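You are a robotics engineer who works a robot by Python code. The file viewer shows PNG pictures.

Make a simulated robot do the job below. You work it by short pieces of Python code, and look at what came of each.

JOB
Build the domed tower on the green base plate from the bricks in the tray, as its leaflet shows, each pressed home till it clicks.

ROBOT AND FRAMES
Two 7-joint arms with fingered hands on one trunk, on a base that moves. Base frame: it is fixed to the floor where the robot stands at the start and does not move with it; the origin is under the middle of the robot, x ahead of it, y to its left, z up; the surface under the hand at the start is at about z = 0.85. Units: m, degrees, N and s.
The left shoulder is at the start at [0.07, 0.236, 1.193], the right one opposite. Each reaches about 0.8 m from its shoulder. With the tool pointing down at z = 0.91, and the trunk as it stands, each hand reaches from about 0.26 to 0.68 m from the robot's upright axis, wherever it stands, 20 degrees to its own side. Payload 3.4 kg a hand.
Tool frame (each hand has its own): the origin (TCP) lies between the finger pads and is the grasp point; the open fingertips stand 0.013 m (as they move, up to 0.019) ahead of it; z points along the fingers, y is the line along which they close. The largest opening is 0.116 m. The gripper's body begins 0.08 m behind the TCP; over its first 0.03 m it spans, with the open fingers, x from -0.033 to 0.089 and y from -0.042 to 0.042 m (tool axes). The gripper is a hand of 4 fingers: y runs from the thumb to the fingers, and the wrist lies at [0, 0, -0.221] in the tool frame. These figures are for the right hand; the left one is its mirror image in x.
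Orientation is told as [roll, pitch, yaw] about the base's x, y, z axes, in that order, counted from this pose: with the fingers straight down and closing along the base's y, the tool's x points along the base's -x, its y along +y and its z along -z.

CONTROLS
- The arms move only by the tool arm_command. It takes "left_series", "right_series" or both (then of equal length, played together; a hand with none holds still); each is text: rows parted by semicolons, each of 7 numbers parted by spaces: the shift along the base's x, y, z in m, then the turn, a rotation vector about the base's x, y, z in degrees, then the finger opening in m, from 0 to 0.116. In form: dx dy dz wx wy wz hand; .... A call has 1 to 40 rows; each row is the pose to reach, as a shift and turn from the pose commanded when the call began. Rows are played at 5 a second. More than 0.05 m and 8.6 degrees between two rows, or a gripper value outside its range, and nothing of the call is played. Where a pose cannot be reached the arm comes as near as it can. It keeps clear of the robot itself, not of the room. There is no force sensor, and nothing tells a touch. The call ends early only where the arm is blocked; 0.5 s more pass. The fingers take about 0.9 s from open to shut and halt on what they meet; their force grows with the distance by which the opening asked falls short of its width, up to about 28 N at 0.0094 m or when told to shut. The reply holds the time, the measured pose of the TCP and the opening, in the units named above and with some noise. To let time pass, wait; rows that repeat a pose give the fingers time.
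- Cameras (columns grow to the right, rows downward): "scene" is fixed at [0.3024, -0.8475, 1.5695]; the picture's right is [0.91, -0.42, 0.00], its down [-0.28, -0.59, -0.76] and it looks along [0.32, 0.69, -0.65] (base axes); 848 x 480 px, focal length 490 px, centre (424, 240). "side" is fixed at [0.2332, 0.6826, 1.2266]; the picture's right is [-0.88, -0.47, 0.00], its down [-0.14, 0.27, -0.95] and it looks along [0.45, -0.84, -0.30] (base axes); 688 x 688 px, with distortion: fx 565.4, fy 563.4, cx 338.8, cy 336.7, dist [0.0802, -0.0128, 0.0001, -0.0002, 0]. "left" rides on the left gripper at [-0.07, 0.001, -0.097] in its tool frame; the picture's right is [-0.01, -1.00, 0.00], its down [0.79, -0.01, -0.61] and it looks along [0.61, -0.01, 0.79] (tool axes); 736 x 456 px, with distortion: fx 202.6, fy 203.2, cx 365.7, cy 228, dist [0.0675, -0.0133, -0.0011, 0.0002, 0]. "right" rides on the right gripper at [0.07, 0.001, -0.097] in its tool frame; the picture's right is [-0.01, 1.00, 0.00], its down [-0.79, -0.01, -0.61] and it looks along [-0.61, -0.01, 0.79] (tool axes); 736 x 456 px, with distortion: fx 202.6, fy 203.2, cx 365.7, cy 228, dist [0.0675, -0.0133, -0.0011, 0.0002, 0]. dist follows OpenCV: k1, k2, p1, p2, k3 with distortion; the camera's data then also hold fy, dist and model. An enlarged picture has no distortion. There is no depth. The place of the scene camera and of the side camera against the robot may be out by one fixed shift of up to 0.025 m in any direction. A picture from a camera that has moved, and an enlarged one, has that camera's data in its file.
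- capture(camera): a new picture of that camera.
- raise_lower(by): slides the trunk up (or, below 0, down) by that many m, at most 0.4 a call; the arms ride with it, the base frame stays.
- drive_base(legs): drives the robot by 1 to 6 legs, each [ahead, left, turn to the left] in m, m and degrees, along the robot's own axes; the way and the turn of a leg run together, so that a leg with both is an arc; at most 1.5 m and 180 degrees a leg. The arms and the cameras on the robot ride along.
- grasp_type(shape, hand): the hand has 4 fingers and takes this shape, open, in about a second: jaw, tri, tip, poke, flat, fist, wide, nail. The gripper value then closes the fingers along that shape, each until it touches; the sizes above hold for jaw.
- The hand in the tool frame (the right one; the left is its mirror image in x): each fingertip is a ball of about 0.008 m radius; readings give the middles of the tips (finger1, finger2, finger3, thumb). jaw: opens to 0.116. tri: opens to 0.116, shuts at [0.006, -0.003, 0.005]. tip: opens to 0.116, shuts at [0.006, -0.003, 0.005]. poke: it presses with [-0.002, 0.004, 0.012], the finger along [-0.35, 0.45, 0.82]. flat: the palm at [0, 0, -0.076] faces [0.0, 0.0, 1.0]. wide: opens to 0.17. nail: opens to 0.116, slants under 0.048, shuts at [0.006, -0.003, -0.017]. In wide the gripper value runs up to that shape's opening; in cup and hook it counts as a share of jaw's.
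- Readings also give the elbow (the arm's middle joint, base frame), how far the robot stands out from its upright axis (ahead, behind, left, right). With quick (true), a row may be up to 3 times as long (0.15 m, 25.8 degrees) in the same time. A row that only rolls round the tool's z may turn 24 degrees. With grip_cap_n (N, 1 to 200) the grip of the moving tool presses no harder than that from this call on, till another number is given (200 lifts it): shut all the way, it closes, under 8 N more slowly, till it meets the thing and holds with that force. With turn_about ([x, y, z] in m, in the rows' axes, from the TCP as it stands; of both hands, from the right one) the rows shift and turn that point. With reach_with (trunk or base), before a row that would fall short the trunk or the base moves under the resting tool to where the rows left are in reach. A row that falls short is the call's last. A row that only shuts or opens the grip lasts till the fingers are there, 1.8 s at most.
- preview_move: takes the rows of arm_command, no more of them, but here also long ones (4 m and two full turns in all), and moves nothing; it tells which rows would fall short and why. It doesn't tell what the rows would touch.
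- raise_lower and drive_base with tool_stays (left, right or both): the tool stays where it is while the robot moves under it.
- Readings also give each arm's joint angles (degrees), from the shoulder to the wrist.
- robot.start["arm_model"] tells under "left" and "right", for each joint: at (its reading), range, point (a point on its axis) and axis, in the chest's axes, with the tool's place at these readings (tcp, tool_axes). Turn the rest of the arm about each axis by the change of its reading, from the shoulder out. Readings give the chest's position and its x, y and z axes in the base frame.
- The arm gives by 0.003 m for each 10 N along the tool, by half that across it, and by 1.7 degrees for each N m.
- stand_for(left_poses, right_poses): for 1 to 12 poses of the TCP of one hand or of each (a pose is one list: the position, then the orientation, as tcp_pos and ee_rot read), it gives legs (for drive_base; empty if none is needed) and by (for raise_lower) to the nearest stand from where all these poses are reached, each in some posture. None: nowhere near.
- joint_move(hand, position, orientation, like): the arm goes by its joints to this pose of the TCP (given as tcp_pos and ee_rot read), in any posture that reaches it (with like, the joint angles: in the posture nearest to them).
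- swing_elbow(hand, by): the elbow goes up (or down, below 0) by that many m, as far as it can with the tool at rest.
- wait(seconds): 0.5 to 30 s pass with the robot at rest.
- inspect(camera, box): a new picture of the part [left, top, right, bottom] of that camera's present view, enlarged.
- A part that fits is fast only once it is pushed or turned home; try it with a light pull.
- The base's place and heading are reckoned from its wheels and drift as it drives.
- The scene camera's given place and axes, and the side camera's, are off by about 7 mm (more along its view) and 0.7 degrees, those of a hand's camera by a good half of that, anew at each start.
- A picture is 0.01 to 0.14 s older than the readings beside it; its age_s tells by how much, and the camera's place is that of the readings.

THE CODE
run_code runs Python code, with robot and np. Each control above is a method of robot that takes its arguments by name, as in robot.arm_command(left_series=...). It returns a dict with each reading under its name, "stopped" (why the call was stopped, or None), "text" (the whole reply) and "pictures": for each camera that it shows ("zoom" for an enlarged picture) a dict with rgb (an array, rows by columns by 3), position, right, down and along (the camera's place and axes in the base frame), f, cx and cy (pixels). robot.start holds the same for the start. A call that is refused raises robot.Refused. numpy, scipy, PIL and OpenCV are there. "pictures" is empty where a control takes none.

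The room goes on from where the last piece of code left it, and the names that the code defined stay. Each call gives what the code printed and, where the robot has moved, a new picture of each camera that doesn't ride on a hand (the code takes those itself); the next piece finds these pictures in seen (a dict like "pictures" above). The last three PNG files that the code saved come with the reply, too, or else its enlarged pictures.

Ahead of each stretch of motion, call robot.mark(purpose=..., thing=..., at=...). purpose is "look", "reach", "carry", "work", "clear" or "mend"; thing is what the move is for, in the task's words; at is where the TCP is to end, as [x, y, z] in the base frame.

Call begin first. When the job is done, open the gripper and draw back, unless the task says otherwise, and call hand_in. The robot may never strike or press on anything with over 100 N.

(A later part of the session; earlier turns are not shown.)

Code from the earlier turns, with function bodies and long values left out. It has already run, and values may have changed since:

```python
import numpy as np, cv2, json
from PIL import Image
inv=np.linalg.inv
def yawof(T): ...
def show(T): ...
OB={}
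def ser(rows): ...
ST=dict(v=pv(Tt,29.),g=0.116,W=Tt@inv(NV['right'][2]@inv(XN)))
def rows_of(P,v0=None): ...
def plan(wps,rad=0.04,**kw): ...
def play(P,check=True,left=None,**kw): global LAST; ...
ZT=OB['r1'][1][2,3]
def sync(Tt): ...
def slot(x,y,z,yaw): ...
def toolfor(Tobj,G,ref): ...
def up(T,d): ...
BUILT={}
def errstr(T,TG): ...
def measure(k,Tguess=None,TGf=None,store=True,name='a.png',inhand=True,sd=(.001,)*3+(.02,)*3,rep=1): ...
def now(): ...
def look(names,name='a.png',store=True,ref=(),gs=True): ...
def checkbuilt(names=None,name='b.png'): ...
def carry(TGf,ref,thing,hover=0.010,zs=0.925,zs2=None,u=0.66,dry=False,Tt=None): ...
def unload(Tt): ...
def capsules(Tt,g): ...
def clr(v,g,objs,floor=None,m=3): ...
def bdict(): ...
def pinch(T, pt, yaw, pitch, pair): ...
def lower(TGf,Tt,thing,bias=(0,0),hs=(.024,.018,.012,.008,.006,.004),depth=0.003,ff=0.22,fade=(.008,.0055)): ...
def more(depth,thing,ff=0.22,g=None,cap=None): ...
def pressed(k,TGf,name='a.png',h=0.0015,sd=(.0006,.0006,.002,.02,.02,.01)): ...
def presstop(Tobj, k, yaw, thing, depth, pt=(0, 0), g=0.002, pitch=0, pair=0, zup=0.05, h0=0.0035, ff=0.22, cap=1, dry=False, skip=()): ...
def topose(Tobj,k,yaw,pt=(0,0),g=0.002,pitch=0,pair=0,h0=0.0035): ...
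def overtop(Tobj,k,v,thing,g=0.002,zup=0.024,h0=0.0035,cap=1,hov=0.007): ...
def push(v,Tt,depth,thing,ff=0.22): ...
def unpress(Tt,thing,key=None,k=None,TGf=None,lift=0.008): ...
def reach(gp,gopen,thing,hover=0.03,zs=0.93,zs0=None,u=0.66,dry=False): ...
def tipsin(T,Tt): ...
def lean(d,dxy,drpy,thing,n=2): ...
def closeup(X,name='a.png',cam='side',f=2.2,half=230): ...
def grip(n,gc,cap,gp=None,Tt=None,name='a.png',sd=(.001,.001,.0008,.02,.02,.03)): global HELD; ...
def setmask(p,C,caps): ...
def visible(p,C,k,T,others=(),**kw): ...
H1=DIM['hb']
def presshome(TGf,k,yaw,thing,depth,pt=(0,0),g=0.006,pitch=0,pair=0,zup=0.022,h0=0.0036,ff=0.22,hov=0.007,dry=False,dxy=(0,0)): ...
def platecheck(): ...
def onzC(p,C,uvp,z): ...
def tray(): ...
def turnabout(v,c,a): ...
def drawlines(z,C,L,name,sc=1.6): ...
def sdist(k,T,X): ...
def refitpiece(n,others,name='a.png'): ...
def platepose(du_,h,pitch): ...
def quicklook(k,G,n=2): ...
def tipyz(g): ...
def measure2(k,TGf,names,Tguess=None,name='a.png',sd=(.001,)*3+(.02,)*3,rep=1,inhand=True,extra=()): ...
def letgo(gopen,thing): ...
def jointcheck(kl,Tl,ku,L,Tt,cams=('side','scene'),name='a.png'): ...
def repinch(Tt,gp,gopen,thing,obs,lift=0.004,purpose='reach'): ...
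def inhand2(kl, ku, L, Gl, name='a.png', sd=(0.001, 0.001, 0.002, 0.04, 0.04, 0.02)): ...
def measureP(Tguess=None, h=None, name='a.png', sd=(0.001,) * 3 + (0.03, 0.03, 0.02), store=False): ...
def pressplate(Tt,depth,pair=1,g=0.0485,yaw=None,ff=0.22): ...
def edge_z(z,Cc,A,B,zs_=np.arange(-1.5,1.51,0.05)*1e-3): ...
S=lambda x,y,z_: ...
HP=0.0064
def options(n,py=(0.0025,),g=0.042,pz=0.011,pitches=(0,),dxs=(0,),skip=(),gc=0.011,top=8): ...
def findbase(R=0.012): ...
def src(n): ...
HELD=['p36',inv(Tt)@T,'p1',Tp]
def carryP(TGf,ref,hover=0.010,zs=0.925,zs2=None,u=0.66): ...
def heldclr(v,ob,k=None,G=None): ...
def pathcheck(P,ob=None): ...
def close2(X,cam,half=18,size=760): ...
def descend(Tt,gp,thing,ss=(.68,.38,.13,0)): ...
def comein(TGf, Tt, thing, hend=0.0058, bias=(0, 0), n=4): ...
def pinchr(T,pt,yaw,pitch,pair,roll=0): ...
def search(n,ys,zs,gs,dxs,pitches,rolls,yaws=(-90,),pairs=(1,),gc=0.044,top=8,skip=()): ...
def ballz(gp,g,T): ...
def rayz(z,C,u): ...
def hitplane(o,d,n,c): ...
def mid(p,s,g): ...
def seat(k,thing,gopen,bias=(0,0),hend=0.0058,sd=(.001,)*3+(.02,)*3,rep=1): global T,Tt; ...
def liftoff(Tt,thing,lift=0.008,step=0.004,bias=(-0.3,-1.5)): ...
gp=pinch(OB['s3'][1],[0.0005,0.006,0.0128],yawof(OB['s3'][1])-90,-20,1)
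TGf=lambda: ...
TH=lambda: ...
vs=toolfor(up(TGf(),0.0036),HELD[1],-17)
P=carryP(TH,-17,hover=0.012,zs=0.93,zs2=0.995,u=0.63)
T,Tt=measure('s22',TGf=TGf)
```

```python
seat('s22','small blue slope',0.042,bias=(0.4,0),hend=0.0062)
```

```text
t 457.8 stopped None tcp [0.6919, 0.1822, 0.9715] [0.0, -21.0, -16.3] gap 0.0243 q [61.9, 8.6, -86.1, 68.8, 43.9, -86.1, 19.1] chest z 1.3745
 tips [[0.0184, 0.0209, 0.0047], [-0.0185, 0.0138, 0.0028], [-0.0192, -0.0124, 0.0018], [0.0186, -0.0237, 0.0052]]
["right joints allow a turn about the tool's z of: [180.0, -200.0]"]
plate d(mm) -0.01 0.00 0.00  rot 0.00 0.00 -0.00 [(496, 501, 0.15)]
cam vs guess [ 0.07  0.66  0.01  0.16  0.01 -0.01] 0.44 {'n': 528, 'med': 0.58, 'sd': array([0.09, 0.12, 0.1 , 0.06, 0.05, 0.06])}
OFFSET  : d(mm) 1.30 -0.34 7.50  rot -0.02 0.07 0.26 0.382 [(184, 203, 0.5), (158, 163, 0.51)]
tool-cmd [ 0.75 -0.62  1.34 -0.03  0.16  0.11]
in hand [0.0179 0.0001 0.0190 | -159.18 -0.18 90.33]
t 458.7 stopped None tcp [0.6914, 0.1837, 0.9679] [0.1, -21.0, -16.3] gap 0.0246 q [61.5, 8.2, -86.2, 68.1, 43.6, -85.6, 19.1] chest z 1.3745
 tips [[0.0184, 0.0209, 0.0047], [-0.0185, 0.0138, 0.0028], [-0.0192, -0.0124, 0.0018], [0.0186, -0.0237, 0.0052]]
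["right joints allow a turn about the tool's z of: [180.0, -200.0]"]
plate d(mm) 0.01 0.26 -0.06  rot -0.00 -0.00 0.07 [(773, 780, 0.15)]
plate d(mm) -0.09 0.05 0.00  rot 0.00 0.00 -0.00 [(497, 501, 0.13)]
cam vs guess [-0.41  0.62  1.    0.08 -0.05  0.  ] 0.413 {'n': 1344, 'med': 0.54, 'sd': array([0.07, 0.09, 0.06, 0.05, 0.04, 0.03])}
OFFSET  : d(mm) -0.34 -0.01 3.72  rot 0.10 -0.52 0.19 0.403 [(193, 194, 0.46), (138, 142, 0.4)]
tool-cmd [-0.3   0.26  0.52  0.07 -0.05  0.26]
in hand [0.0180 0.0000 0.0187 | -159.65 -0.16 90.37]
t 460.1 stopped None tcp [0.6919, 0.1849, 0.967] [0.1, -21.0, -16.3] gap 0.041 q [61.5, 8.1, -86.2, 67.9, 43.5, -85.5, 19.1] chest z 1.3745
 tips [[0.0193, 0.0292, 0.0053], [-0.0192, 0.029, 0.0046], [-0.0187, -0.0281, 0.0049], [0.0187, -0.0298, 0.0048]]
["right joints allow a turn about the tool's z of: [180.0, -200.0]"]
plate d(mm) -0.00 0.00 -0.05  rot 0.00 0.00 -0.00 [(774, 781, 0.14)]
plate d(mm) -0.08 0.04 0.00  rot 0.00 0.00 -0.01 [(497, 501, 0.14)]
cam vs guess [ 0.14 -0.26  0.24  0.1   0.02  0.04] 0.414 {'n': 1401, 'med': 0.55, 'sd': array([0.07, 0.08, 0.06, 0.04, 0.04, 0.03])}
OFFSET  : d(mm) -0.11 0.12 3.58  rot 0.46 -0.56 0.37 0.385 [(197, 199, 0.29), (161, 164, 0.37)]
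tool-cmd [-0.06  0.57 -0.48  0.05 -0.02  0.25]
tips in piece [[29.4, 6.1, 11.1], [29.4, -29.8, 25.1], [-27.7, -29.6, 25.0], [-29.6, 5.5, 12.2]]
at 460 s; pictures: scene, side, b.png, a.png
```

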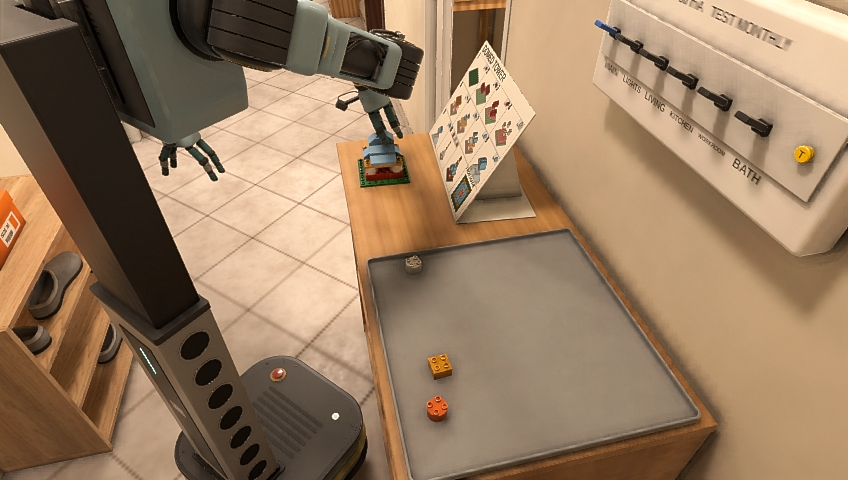

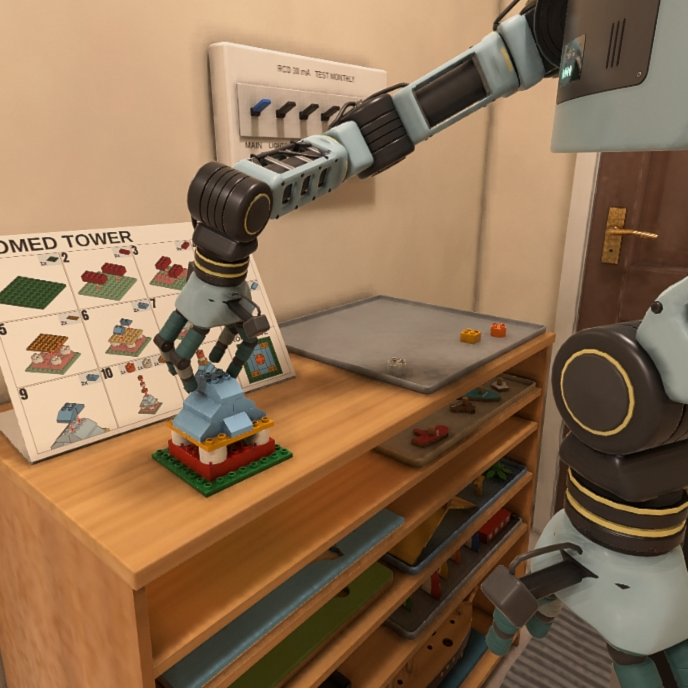

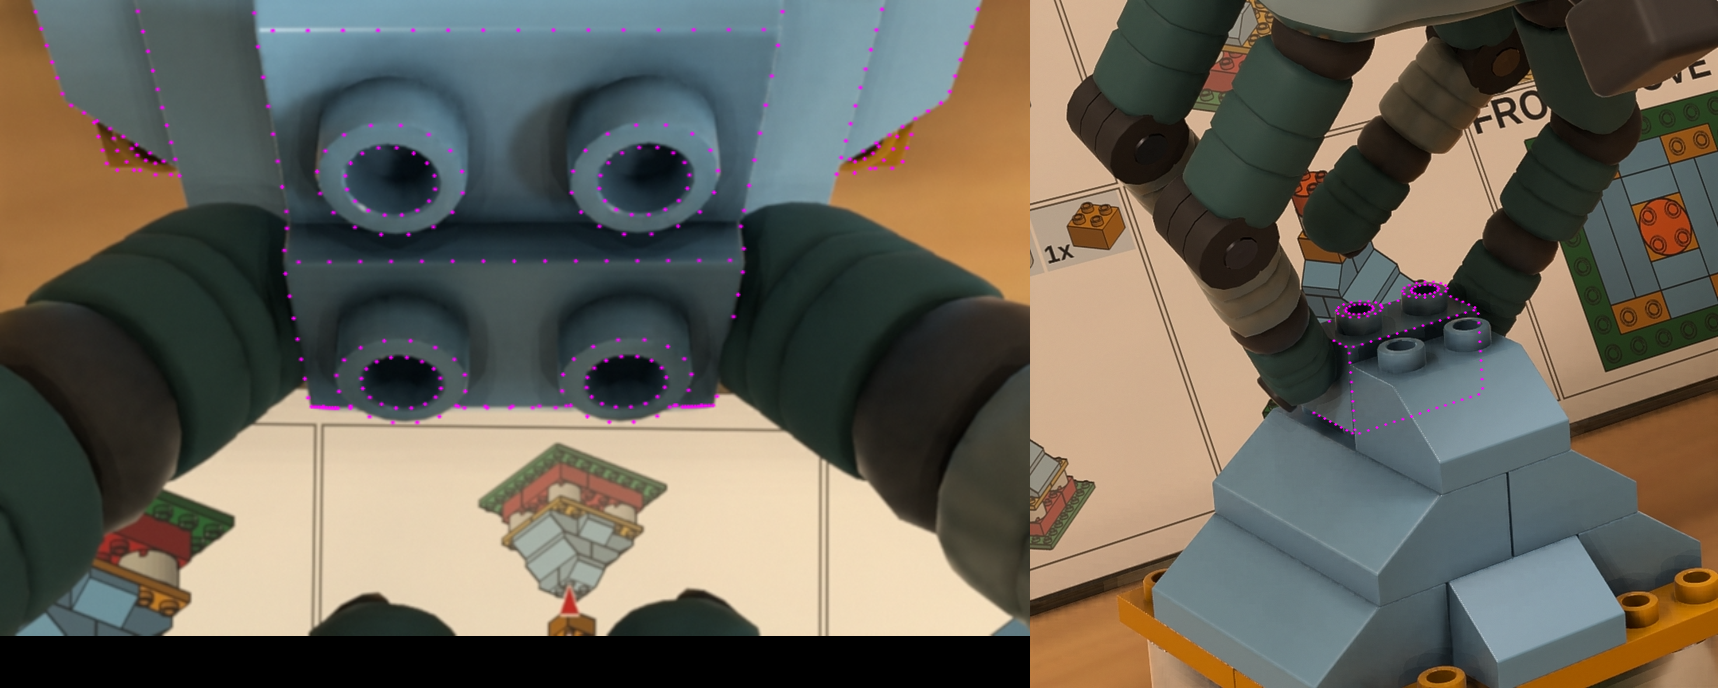

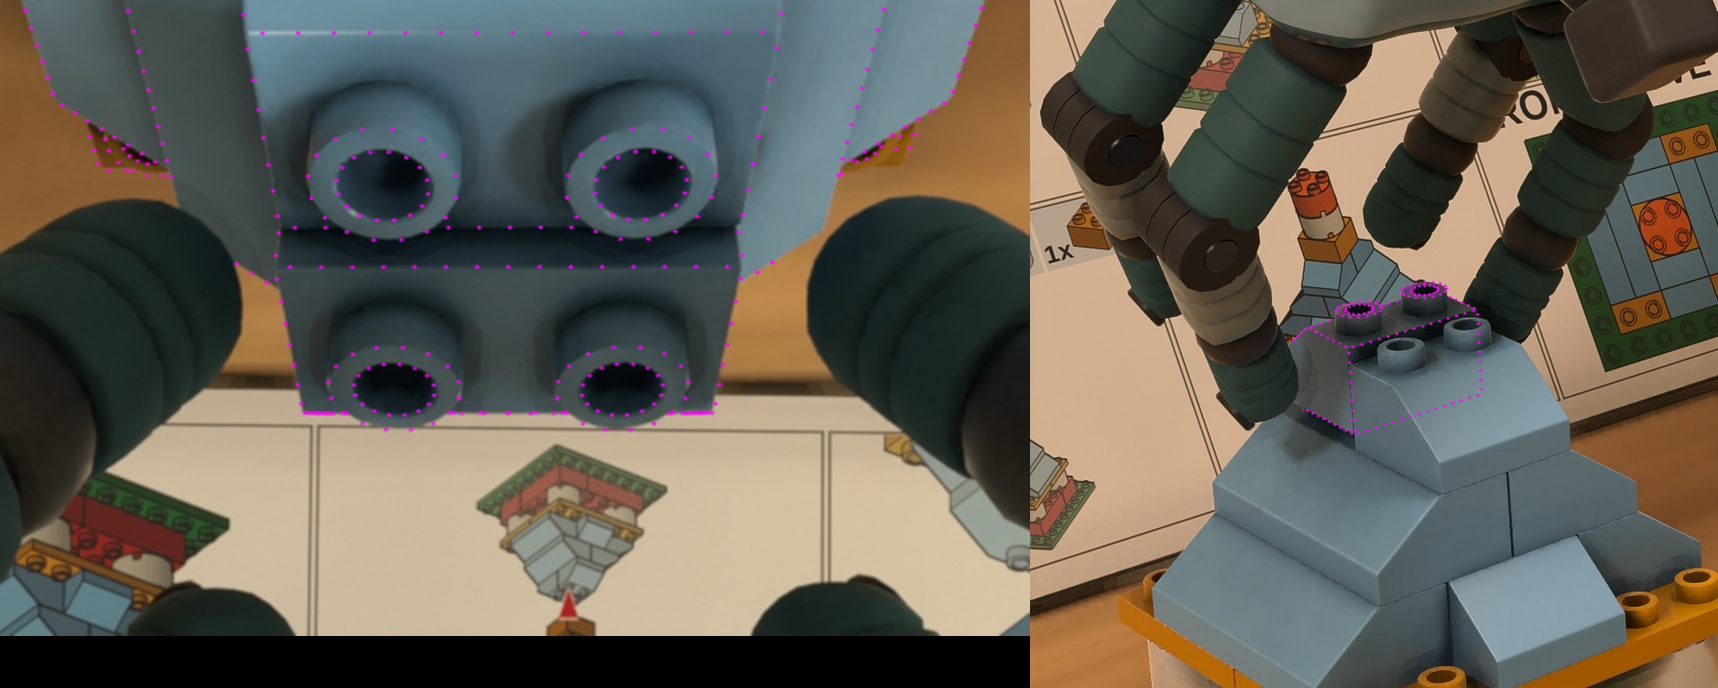

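```python
presshome(TGf,'s22',yawof(TGf())-90,'small blue slope',0.021,pt=(0,0.006),g=0.003,pitch=-4,pair=1,zup=0.026,h0=0.0034,dxy=(0.5,-0.8),cap=10)
platecheck()
T,Tt=pressed('s22',TGf,h=0.0003,name='b.png',sd=(.0003,.0003,.001,.01,.01,.004))
a=close2(slot(8,16,4*H1+HP+.006,0)[:3,3],'side',150); b=close2(slot(8,-16,4*H1+HP,0)[:3,3],'scene',110)
Image.fromarray(np.concatenate([a,b],1)).save('a.png')
```

```text
way (6.2, 'it') others when home [(6.9, 'S3'), (17.1, 'LC')]
t 463.6 stopped None tcp [0.6968, 0.1867, 0.972] [-0.1, -3.5, -16.8] gap 0.0063 q [60.8, 9.2, -75.9, 58.9, 57.3, -82.7, 4.2] chest z 1.374
 tips [[0.0189, 0.0047, 0.0014], [-0.0188, 0.0051, 0.0027], [-0.018, -0.0058, 0.0029], [0.0189, -0.0072, 0.0025]]
["right joints allow a turn about the tool's z of: [190.0, -180.0]"]
plate d(mm) -0.04 -4.42 -0.05  rot -0.00 0.00 -0.15 [(748, 764, 0.14)]
plate d(mm) -0.08 0.04 0.00  rot 0.00 0.00 -0.00 [(496, 501, 0.14)]
cam vs guess [ 1.05 -0.62  0.05  0.05  0.14  0.08] 0.397 {'n': 1614, 'med': 0.4, 'sd': array([0.05, 0.05, 0.07, 0.02, 0.02, 0.02])}
OFFSET  : d(mm) 0.44 0.02 0.04  rot -0.02 -0.86 -0.06 0.402 [(63, 66, 0.22), (95, 95, 0.27)]
tool-cmd [-1.59  2.42  9.46  0.08  0.48 -0.14]
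in hand [0.0159 -0.0085 0.0300 | -177.35 -0.10 90.07]
[[13.2, 4.3, 28.5], [13.6, -33.4, 28.9], [2.7, -32.6, 28.7], [1.3, 4.3, 27.3]]
at 464 s; pictures: scene, side, b.png, a.png
```

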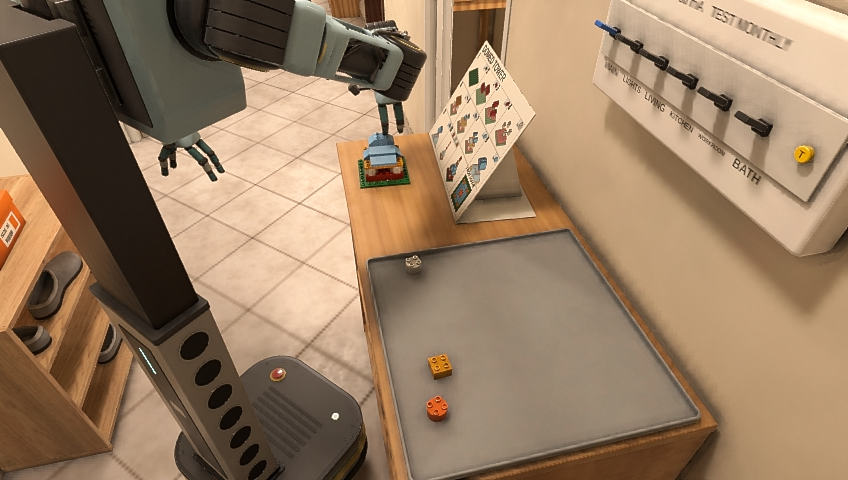

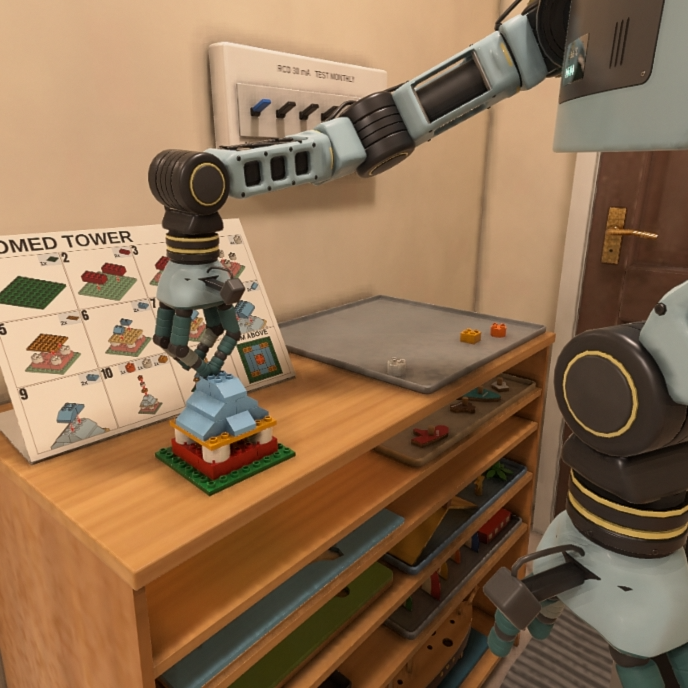

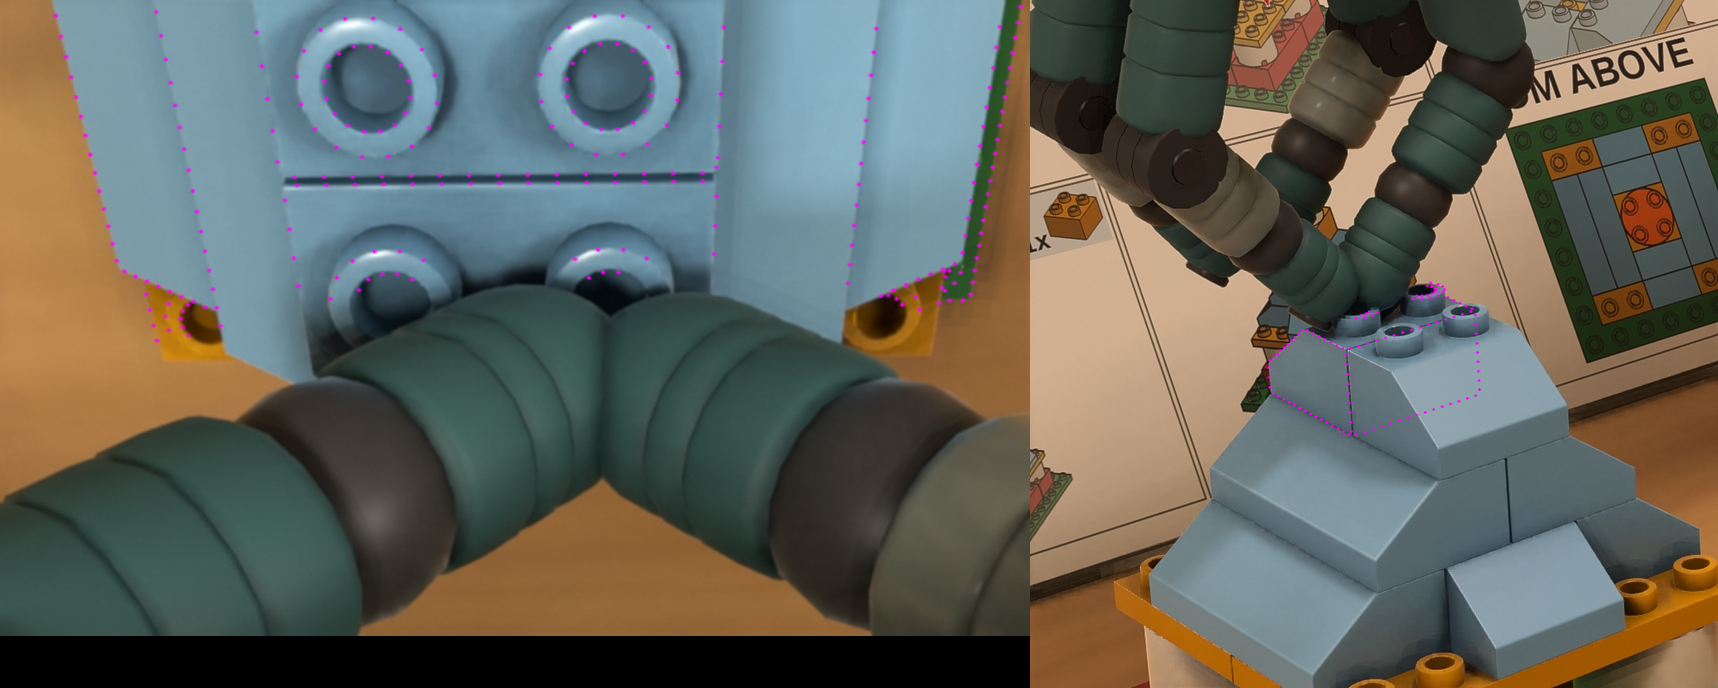

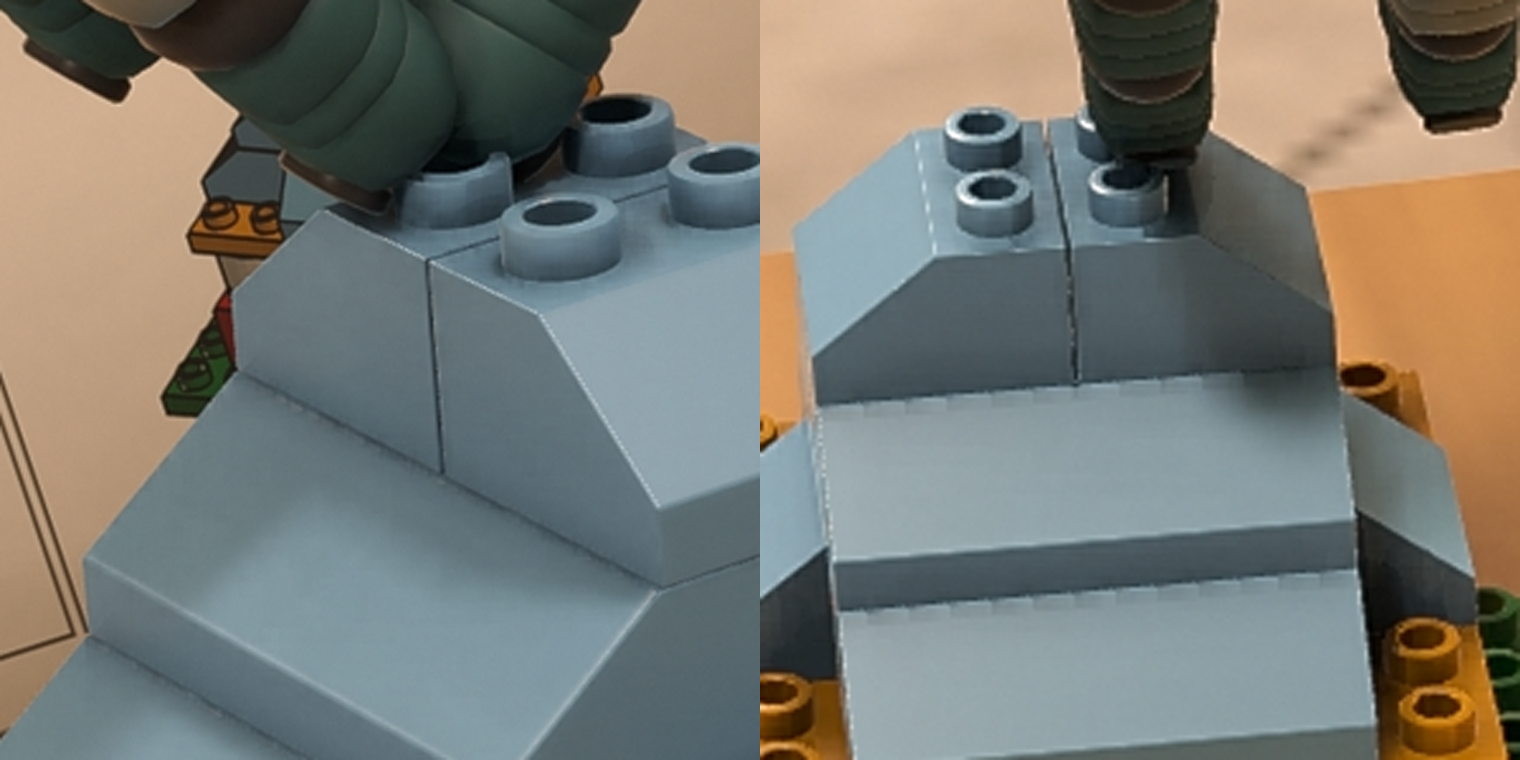

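```python
lean(0.0045,(0,-0.5),(0,0,0),'small blue slope'); platecheck()
T,Tt=pressed('s22',TGf,h=0.0,name='b.png',sd=(.0003,.0003,.0006,.01,.01,.004))
a=close2(slot(8,16,4*H1+HP+.006,0)[:3,3],'side',120); b=close2(slot(8,-16,4*H1+HP+.004,0)[:3,3],'scene',80)
Image.fromarray(np.concatenate([a,b],1)).save('a.png')
```

```text
t 464.3 stopped None tcp [0.6969, 0.1864, 0.9716] [0.2, -3.5, -17.0] gap 0.0069 q [60.8, 8.8, -75.7, 57.8, 57.4, -82.2, 3.6] chest z 1.3735
 tips [[0.0189, 0.0047, 0.0014], [-0.0188, 0.0051, 0.0027], [-0.018, -0.0058, 0.0029], [0.0189, -0.0072, 0.0025]]
["right joints allow a turn about the tool's z of: [190.0, -180.0]"]
plate d(mm) 0.06 -0.05 -0.10  rot -0.00 -0.00 0.01 [(774, 781, 0.14)]
plate d(mm) -0.15 0.08 0.00  rot 0.00 0.00 -0.01 [(495, 501, 0.14)]
  plate pose updated
cam vs guess [ 0.28 -0.57 -0.27 -0.05  0.16  0.1 ] 0.424 {'n': 1616, 'med': 0.42, 'sd': array([0.05, 0.05, 0.07, 0.02, 0.02, 0.02])}
OFFSET  : d(mm) 0.46 0.03 0.07  rot -0.03 -0.95 0.01 0.427 [(63, 65, 0.21), (96, 97, 0.34)]
tool-cmd [-2.63  2.03 13.61  0.36  0.51 -0.24]
in hand [0.0161 -0.0084 0.0296 | -177.45 -0.38 89.90]
[[12.9, 4.1, 28.1], [13.2, -33.7, 28.5], [2.3, -32.9, 28.2], [1.0, 4.0, 26.9]]
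at 464 s; pictures: scene, side, b.png, a.png
```

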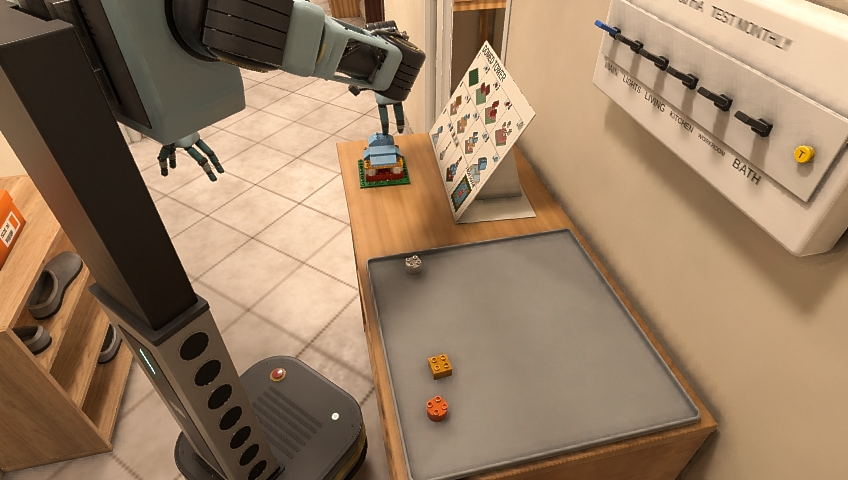

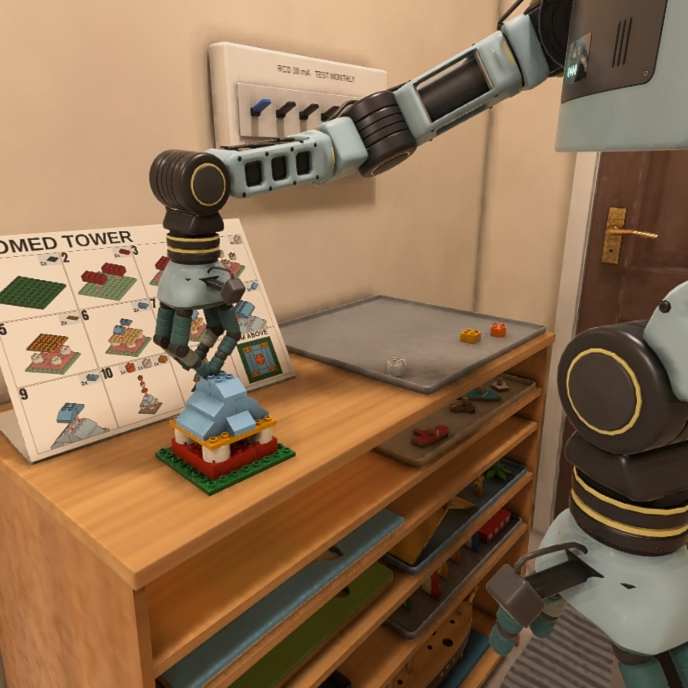

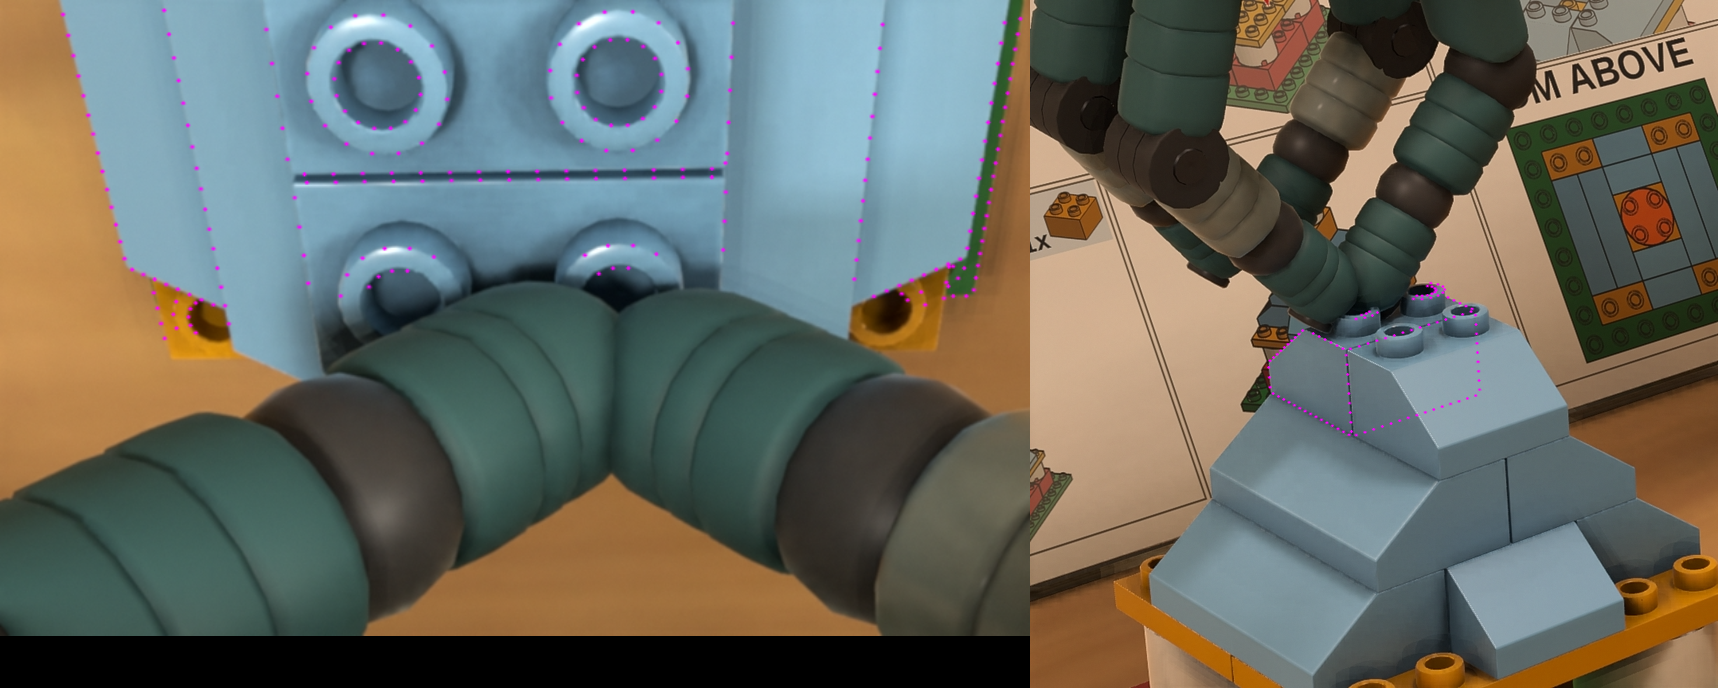

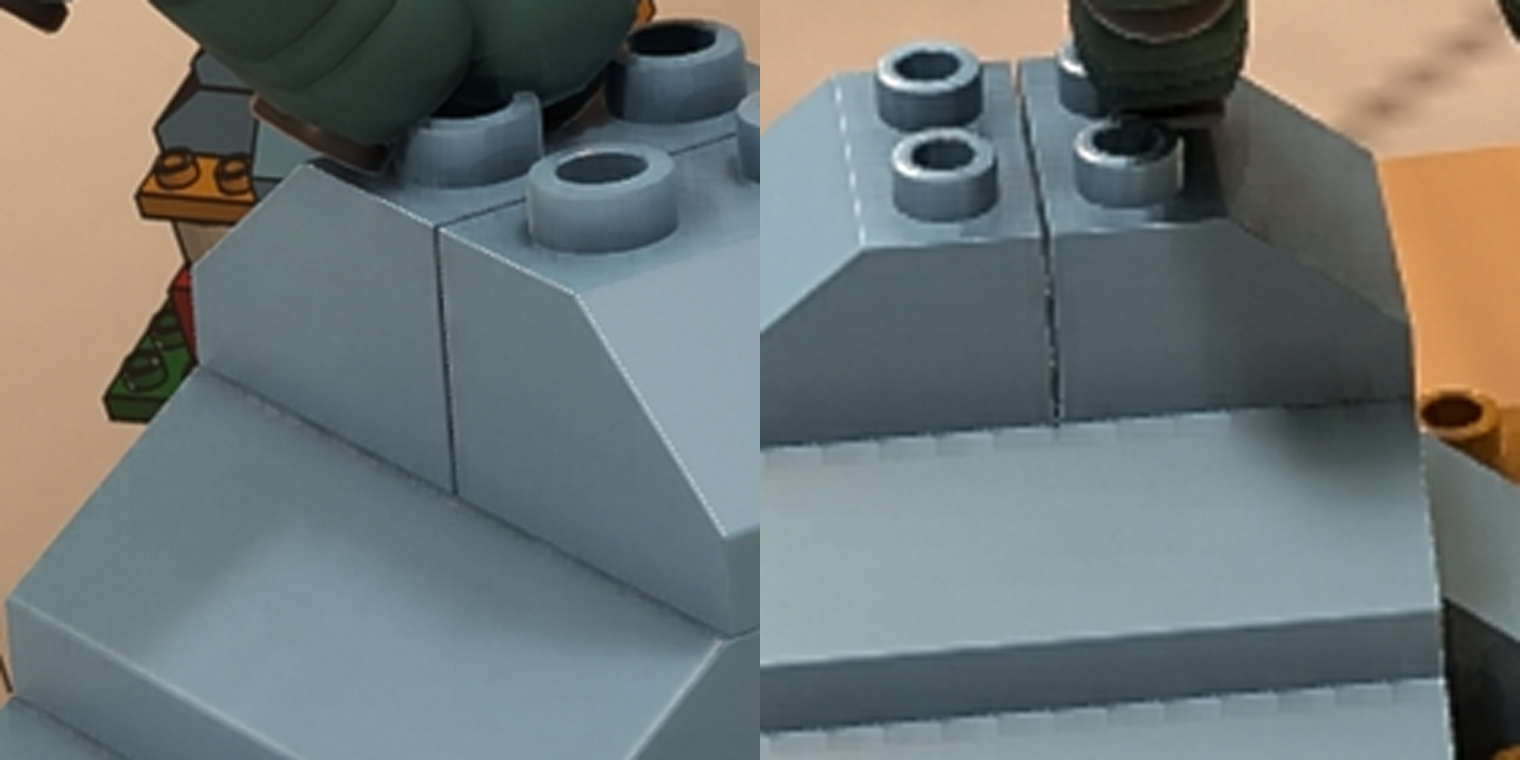

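```python
BUILT['S4']=('s22',inv(OB['base'][1])@TGf())
liftoff(Tt,'small blue slope',lift=0.010,bias=(1.5,-0.5))
def basecheck(names):
    B0=OB['base'][1].copy(); findbase(0.012); checkbuilt(names,name=None); print('net',errstr(OB['base'][1],B0),show(OB['base'][1]))
basecheck(['S3','S4']); sync(now())
gp=pinch(OB['ye'][1],[0,0,0.0116],yawof(OB['ye'][1]),-4,1); print(gp,[clr(gp+[0,0,h,0,0,0],0.044,tray(),floor=ZT) for h in (0,.008,.016)])
reach(gp,0.044,'yellow brick',hover=0.026,zs=0.935,zs0=0.998,u=0.61)
Z,C,Cn,Tt=look(['ye','or']); tipsin(OB['ye'][1],Tt)
```

```text
t 466.2 stopped None tcp [0.6993, 0.1849, 0.9809] [-0.3, -4.4, -17.0] gap 0.0032 q [61.4, 10.1, -75.7, 61.5, 56.8, -84.5, 5.6] chest z 1.3733
 tips [[0.0191, 0.0088, 0.0055], [-0.0193, 0.0091, 0.0036], [-0.0187, -0.009, 0.0036], [0.0189, -0.009, 0.0047]]
["right joints allow a turn about the tool's z of: [190.0, -180.0]"]
found d(mm) 0.00 0.00 0.00  rot 0.00 0.00 -0.00 0.3 [0.2, 0.22, 0.23, 0.23, 0.23, 0.3]
plate d(mm) 0.04 -0.18 -0.05  rot 0.00 0.00 -0.01 [(773, 780, 0.13)]
S3 height error mm -0.08 0.43 [(231, 236, 0.31)]
S4 height error mm -0.04 0.33 [(141, 142, 0.71)]
net d(mm) 0.04 -0.18 0.00  rot 0.00 0.00 -0.01 [0.6600 0.1888 0.8506 | 0.00 0.00 -16.79]
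[ 0.5341 -0.4215  0.8732  0.     -4.     -8.2284] [[(2.4, 'floor'), (6.3, 'ye'), (18.2, 'or')], [(6.3, 'ye'), (10.4, 'floor'), (22.0, 'or')], [(8.6, 'ye'), (18.4, 'floor'), (25.8, 'or')]]
rows 19 clear (15.3, 'ye')
t 470.5 stopped None tcp [0.5389, -0.4226, 0.9003] [0.2, -3.9, -8.3] gap 0.0436 q [36.1, 108.7, -113.6, 112.9, 47.4, -13.6, -17.5] chest z 1.3738
 tips [[0.0197, 0.0303, 0.005], [-0.0189, 0.0304, 0.0044], [-0.0185, -0.0295, 0.0036], [0.0191, -0.0297, 0.0049]]
["right joints allow a turn about the tool's z of: [240.0, -290.0]"]
cam vs guess [ 0.64 -0.61  0.37  0.21 -0.06  0.01] 0.399 {'n': 426, 'med': 0.62, 'sd': array([0.27, 0.26, 0.16, 0.13, 0.11, 0.06])}
tool-cmd [-0.85  0.54  0.58  0.12  0.22 -0.03]
tips in piece [[-1.6, 30.7, 38.1], [36.9, 30.8, 41.2], [36.4, -29.1, 41.9], [-1.0, -29.3, 38.1]]
at 471 s; pictures: scene, side, a.png
```

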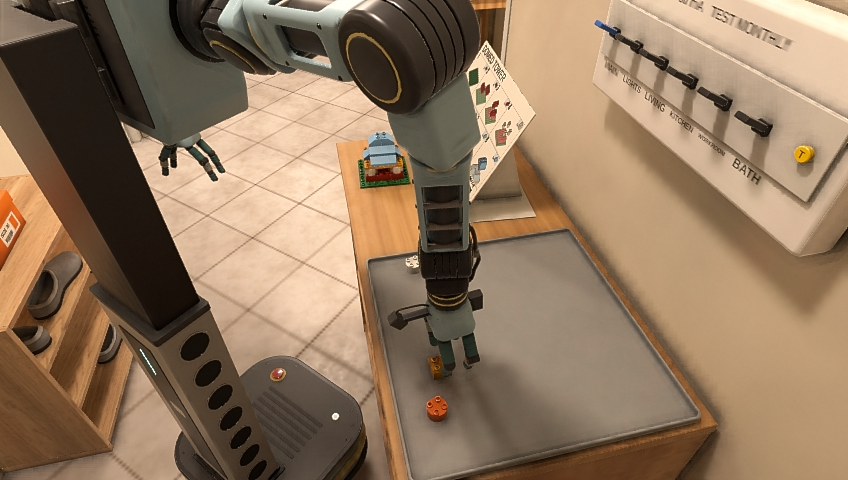

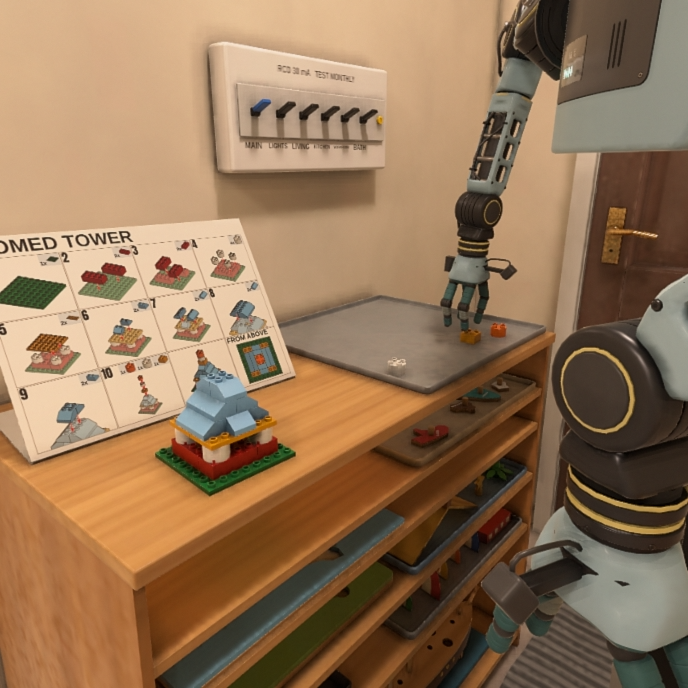

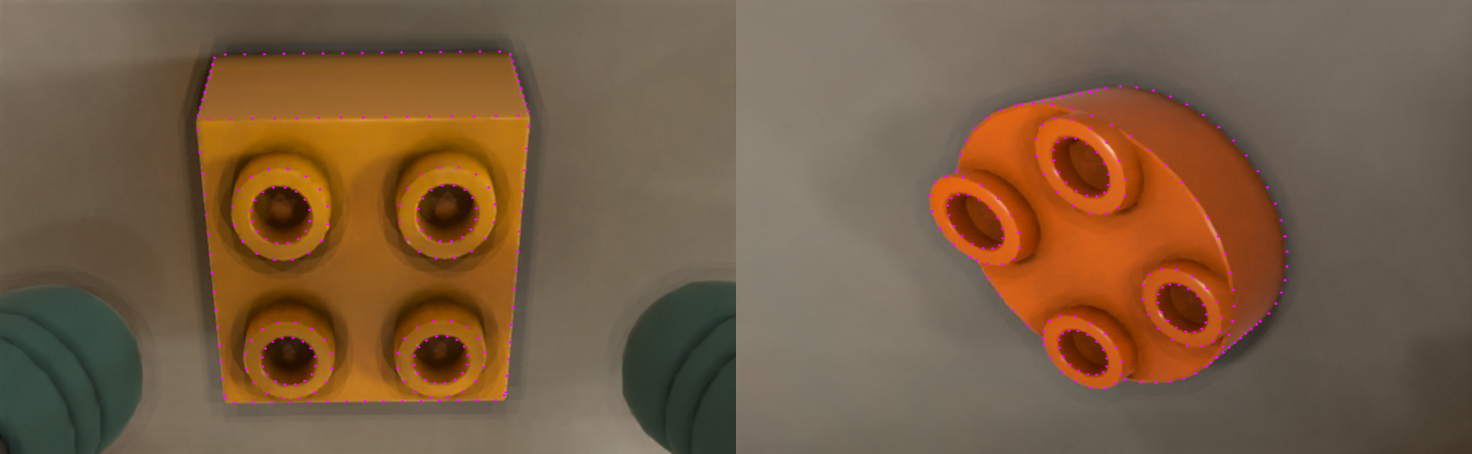

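```python
descend(Tt,gp,'yellow brick')
Z,C,Cn,Tt=look(['ye','or'],name=None,store=False); tipsin(OB['ye'][1],Tt)
T,Tt=grip('ye',0.020,4,gp,Tt)
TGf=lambda:slot(0,0,5*H1+HP,0)
vs=toolfor(up(TGf(),0.0036),HELD[1],-17); print(vs,[clr(vs,gg,bdict(),m=2) for gg in (0.028,0.042)])
P=carryP(TGf,-17,hover=0.012,zs=0.93,zs2=1.01,u=0.61); pathcheck(P)
print(robot.preview_move(right_series=ser(rows_of(P)))['text'])
```

```text
t 472.7 stopped None tcp [0.5391, -0.4207, 0.8724] [0.2, -4.0, -8.0] gap 0.0436 q [41.9, 103.1, -120.7, 108.0, 40.0, -12.8, -9.5] chest z 1.3738
 tips [[0.0197, 0.0303, 0.005], [-0.0189, 0.0304, 0.0044], [-0.0185, -0.0295, 0.0036], [0.0191, -0.0297, 0.0049]]
["right joints allow a turn about the tool's z of: [210.0, -280.0]"]
cam vs guess [ 0.57  0.18 -0.98  0.19 -0.02 -0.06] 0.42 {'n': 412, 'med': 0.57, 'sd': array([0.19, 0.21, 0.12, 0.12, 0.1 , 0.05])}
tool-cmd [-0.11  1.37 -0.58  0.09  0.21  0.2 ]
tips in piece [[-1.1, 31.6, 10.9], [37.4, 31.8, 14.0], [37.1, -28.1, 14.7], [-0.3, -28.4, 10.9]]
t 474.5 stopped None tcp [0.5398, -0.4214, 0.8729] [0.0, -4.4, -8.6] gap 0.0263 q [43.3, 103.5, -122.0, 108.2, 38.2, -13.1, -7.7] chest z 1.3738
 tips [[0.0194, 0.0216, 0.0045], [-0.0192, 0.0152, 0.0033], [-0.0186, -0.0167, 0.0029], [0.0191, -0.0228, 0.0055]]
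["right joints allow a turn about the tool's z of: [210.0, -280.0]"]
moved d(mm) 0.83 0.70 0.19  rot 0.38 -0.71 -0.08 0.422 [(319, 321, 0.48)]
in hand [0.0195 0.0003 0.0158 | -179.79 -3.70 179.83] tool-cmd [ 0.56  0.05 -0.25  0.08 -0.46 -0.25]
[[-0.5, 21.3, 11.2], [37.9, 14.8, 14.9], [37.2, -17.1, 15.4], [-0.3, -23.1, 10.4]]
[  0.6776   0.1832   0.9797  -0.1962  -3.6979 -16.9428] [[(7.2, 'S3'), (7.3, 'S4')], [(11.5, 'S3'), (11.5, 'S4')]]
0 [ 0.534 -0.421  0.886  0.    -4.    -8.228  0.02 ] (42.6, 'or') (28.7, 'or')
1 [ 0.534 -0.421  0.911 -0.    -4.    -8.229  0.02 ] (45.3, 'or') (44.2, 'or')
2 [ 0.55  -0.405  0.935 -0.007 -3.99  -8.528  0.02 ] (75.5, 'or') (76.9, 'or')
3 [ 0.58  -0.374  0.943 -0.019 -3.971 -9.076  0.02 ] (116.6, 'or') (114.5, 'or')
4 [ 0.61  -0.343  0.951 -0.031 -3.952 -9.625  0.02 ] (124.5, 'w1') (123.6, 'w1')
5 [  0.636  -0.309   0.96   -0.045  -3.931 -10.206   0.02 ] (103.3, 'w1') (107.5, 'w1')
6 [  0.652  -0.27    0.969  -0.059  -3.91  -10.829   0.02 ] (91.6, 'w1') (98.2, 'w1')
7 [  0.656  -0.228   0.978  -0.073  -3.888 -11.452   0.02 ] (91.2, 'w1') (98.1, 'w1')
8 [  0.649  -0.186   0.986  -0.086  -3.868 -12.035   0.02 ] (93.3, 'w1') (98.9, 'w1')
9 [  0.638  -0.144   0.994  -0.098  -3.849 -12.587   0.02 ] (99.6, 'w1') (102.4, 'w1')
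10 [  0.629  -0.102   1.001  -0.111  -3.829 -13.149   0.02 ] (118.3, 'w1') (117.8, 'w1')
11 [  0.626  -0.059   1.005  -0.124  -3.81  -13.723   0.02 ] (140.1, 'rim') (139.4, 'rim')
12 [  0.628  -0.016   1.009  -0.137  -3.79  -14.3     0.02 ] (140.2, 'LA') (125.9, 'S3')
13 [  0.636   0.027   1.01   -0.15   -3.77  -14.87    0.02 ] (106.3, 'S4') (92.6, 'S3')
14 [  0.647   0.069   1.01   -0.162  -3.75  -15.429   0.02 ] (66.5, 'S4') (63.4, 'S4')
15 [  0.658   0.111   1.01   -0.175  -3.731 -15.988   0.02 ] (36.7, 'S4') (36.3, 'S3')
16 [  0.668   0.146   1.01   -0.185  -3.715 -16.453   0.02 ] (29.4, 'S3') (31.0, 'S3')
17 [  0.675   0.173   1.01   -0.193  -3.703 -16.802   0.02 ] (20.9, 'S3') (22.9, 'S3')
18 [  0.678   0.183   0.997  -0.196  -3.698 -16.941   0.02 ] (10.7, 'S3') (14.3, 'S3')
19 [  0.678   0.183   0.988  -0.196  -3.698 -16.943   0.02 ] (7.7, 'S3') (11.8, 'S3')
every row is in reach
right fingertips at the last pose, as now bent (base frame): [[0.672, 0.208, 0.982], [0.707, 0.191, 0.987], [0.698, 0.161, 0.987], [0.659, 0.165, 0.982]]
at 475 s; pictures: scene, side, a.png
```

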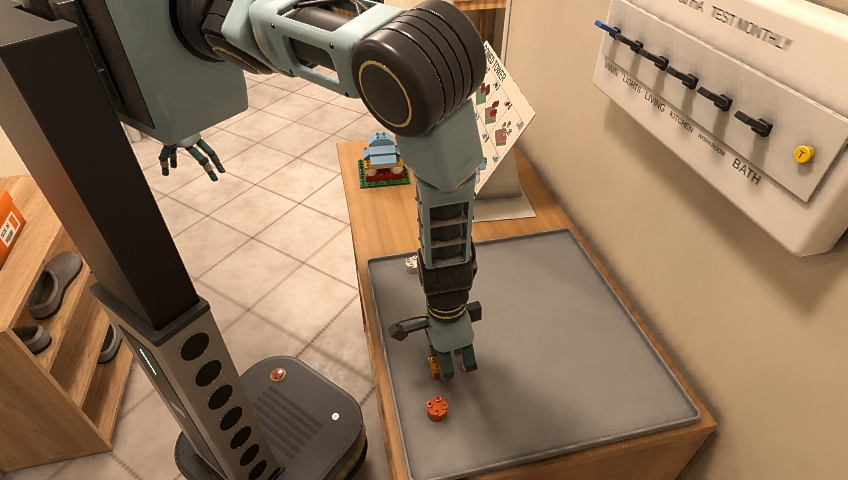

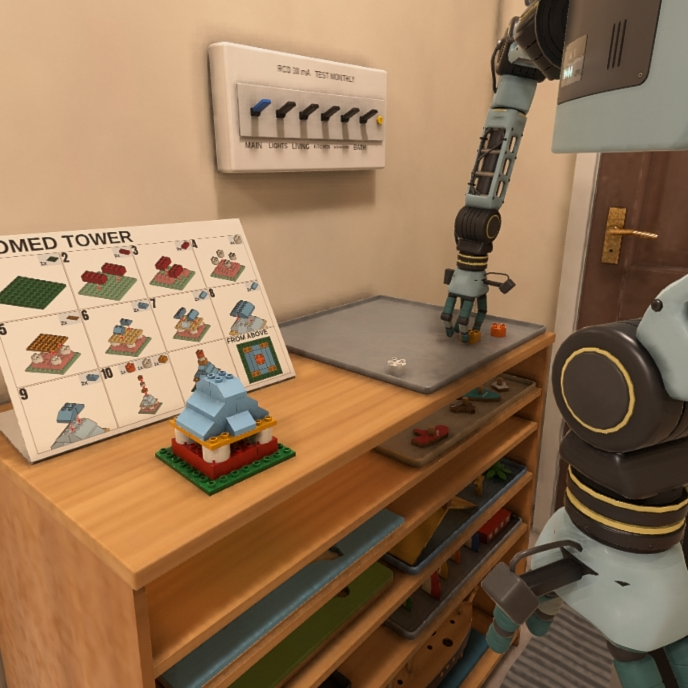

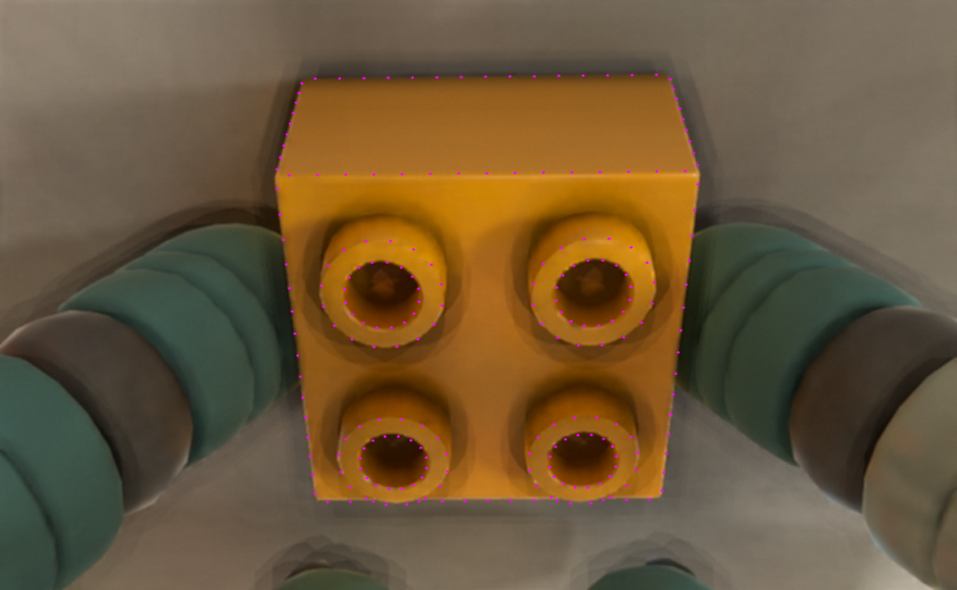

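```python
def straight(vh,z0,z1,viaxy,zv,g=None,rad=(.02,.15,.015)):
    v0=ST['v'].copy(); g=ST['g'] if g is None else g
    s=np.linalg.norm(np.array(viaxy)-v0[:2])/(np.linalg.norm(np.array(viaxy)-v0[:2])+np.linalg.norm(np.array(viaxy)-vh[:2]))
    wps=[np.r_[v0[:2],z0,v0[3:],ST['g']],np.r_[viaxy,zv,v0[3:]+(vh[3:]-v0[3:])*s,g],np.r_[vh[:2],z1,vh[3:],g],np.r_[vh,g]]
    return plan(wps,rad=list(rad),ramp=(3,4))
vh=toolfor(up(TGf(),0.012),HELD[1],-17)
P=straight(vh,0.925,1.012,(0.625,-0.15),0.975); ob=tray(); ob.update(bdict())
print(len(P),min(heldclr(p[:6],ob) for p in P[1:]),min(clr(p[:6],p[6],ob,m=1)[0] for p in P[1:]))
robot.mark(purpose='carry',thing='yellow brick',at=list(vh[:3])); play(P)
platecheck()
T,Tt=measure('b22',TGf=TGf)
```

```text
19 (7.7, 'S3') (11.8, 'S3')
t 479.6 stopped None tcp [0.6846, 0.1829, 0.9872] [-0.4, -4.1, -17.0] gap 0.0254 q [65.7, 12.7, -83.5, 67.1, 63.7, -82.7, 11.1] chest z 1.3744
 tips [[0.0194, 0.0216, 0.0045], [-0.0184, 0.0138, 0.0034], [-0.0192, -0.0153, 0.0032], [0.0188, -0.022, 0.005]]
["right joints allow a turn about the tool's z of: [190.0, -180.0]"]
plate d(mm) 0.01 -0.01 -0.06  rot 0.00 -0.00 0.00 [(775, 781, 0.15)]
plate d(mm) -0.08 0.04 0.00  rot 0.00 0.00 -0.01 [(497, 501, 0.15)]
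cam vs guess [ 0.76 -0.46  0.15 -0.03  0.08 -0.  ] 0.441 {'n': 1464, 'med': 0.5, 'sd': array([0.08, 0.08, 0.1 , 0.03, 0.03, 0.02])}
OFFSET  : d(mm) 0.04 1.09 10.90  rot -0.17 -0.08 -0.15 0.439 [(317, 319, 0.8), (281, 284, 0.57)]
tool-cmd [-0.09  0.97 -0.35 -0.05 -0.47  0.02]
in hand [0.0193 0.0005 0.0164 | -179.92 -4.09 -179.99]
at 480 s; pictures: scene, side, a.png
```

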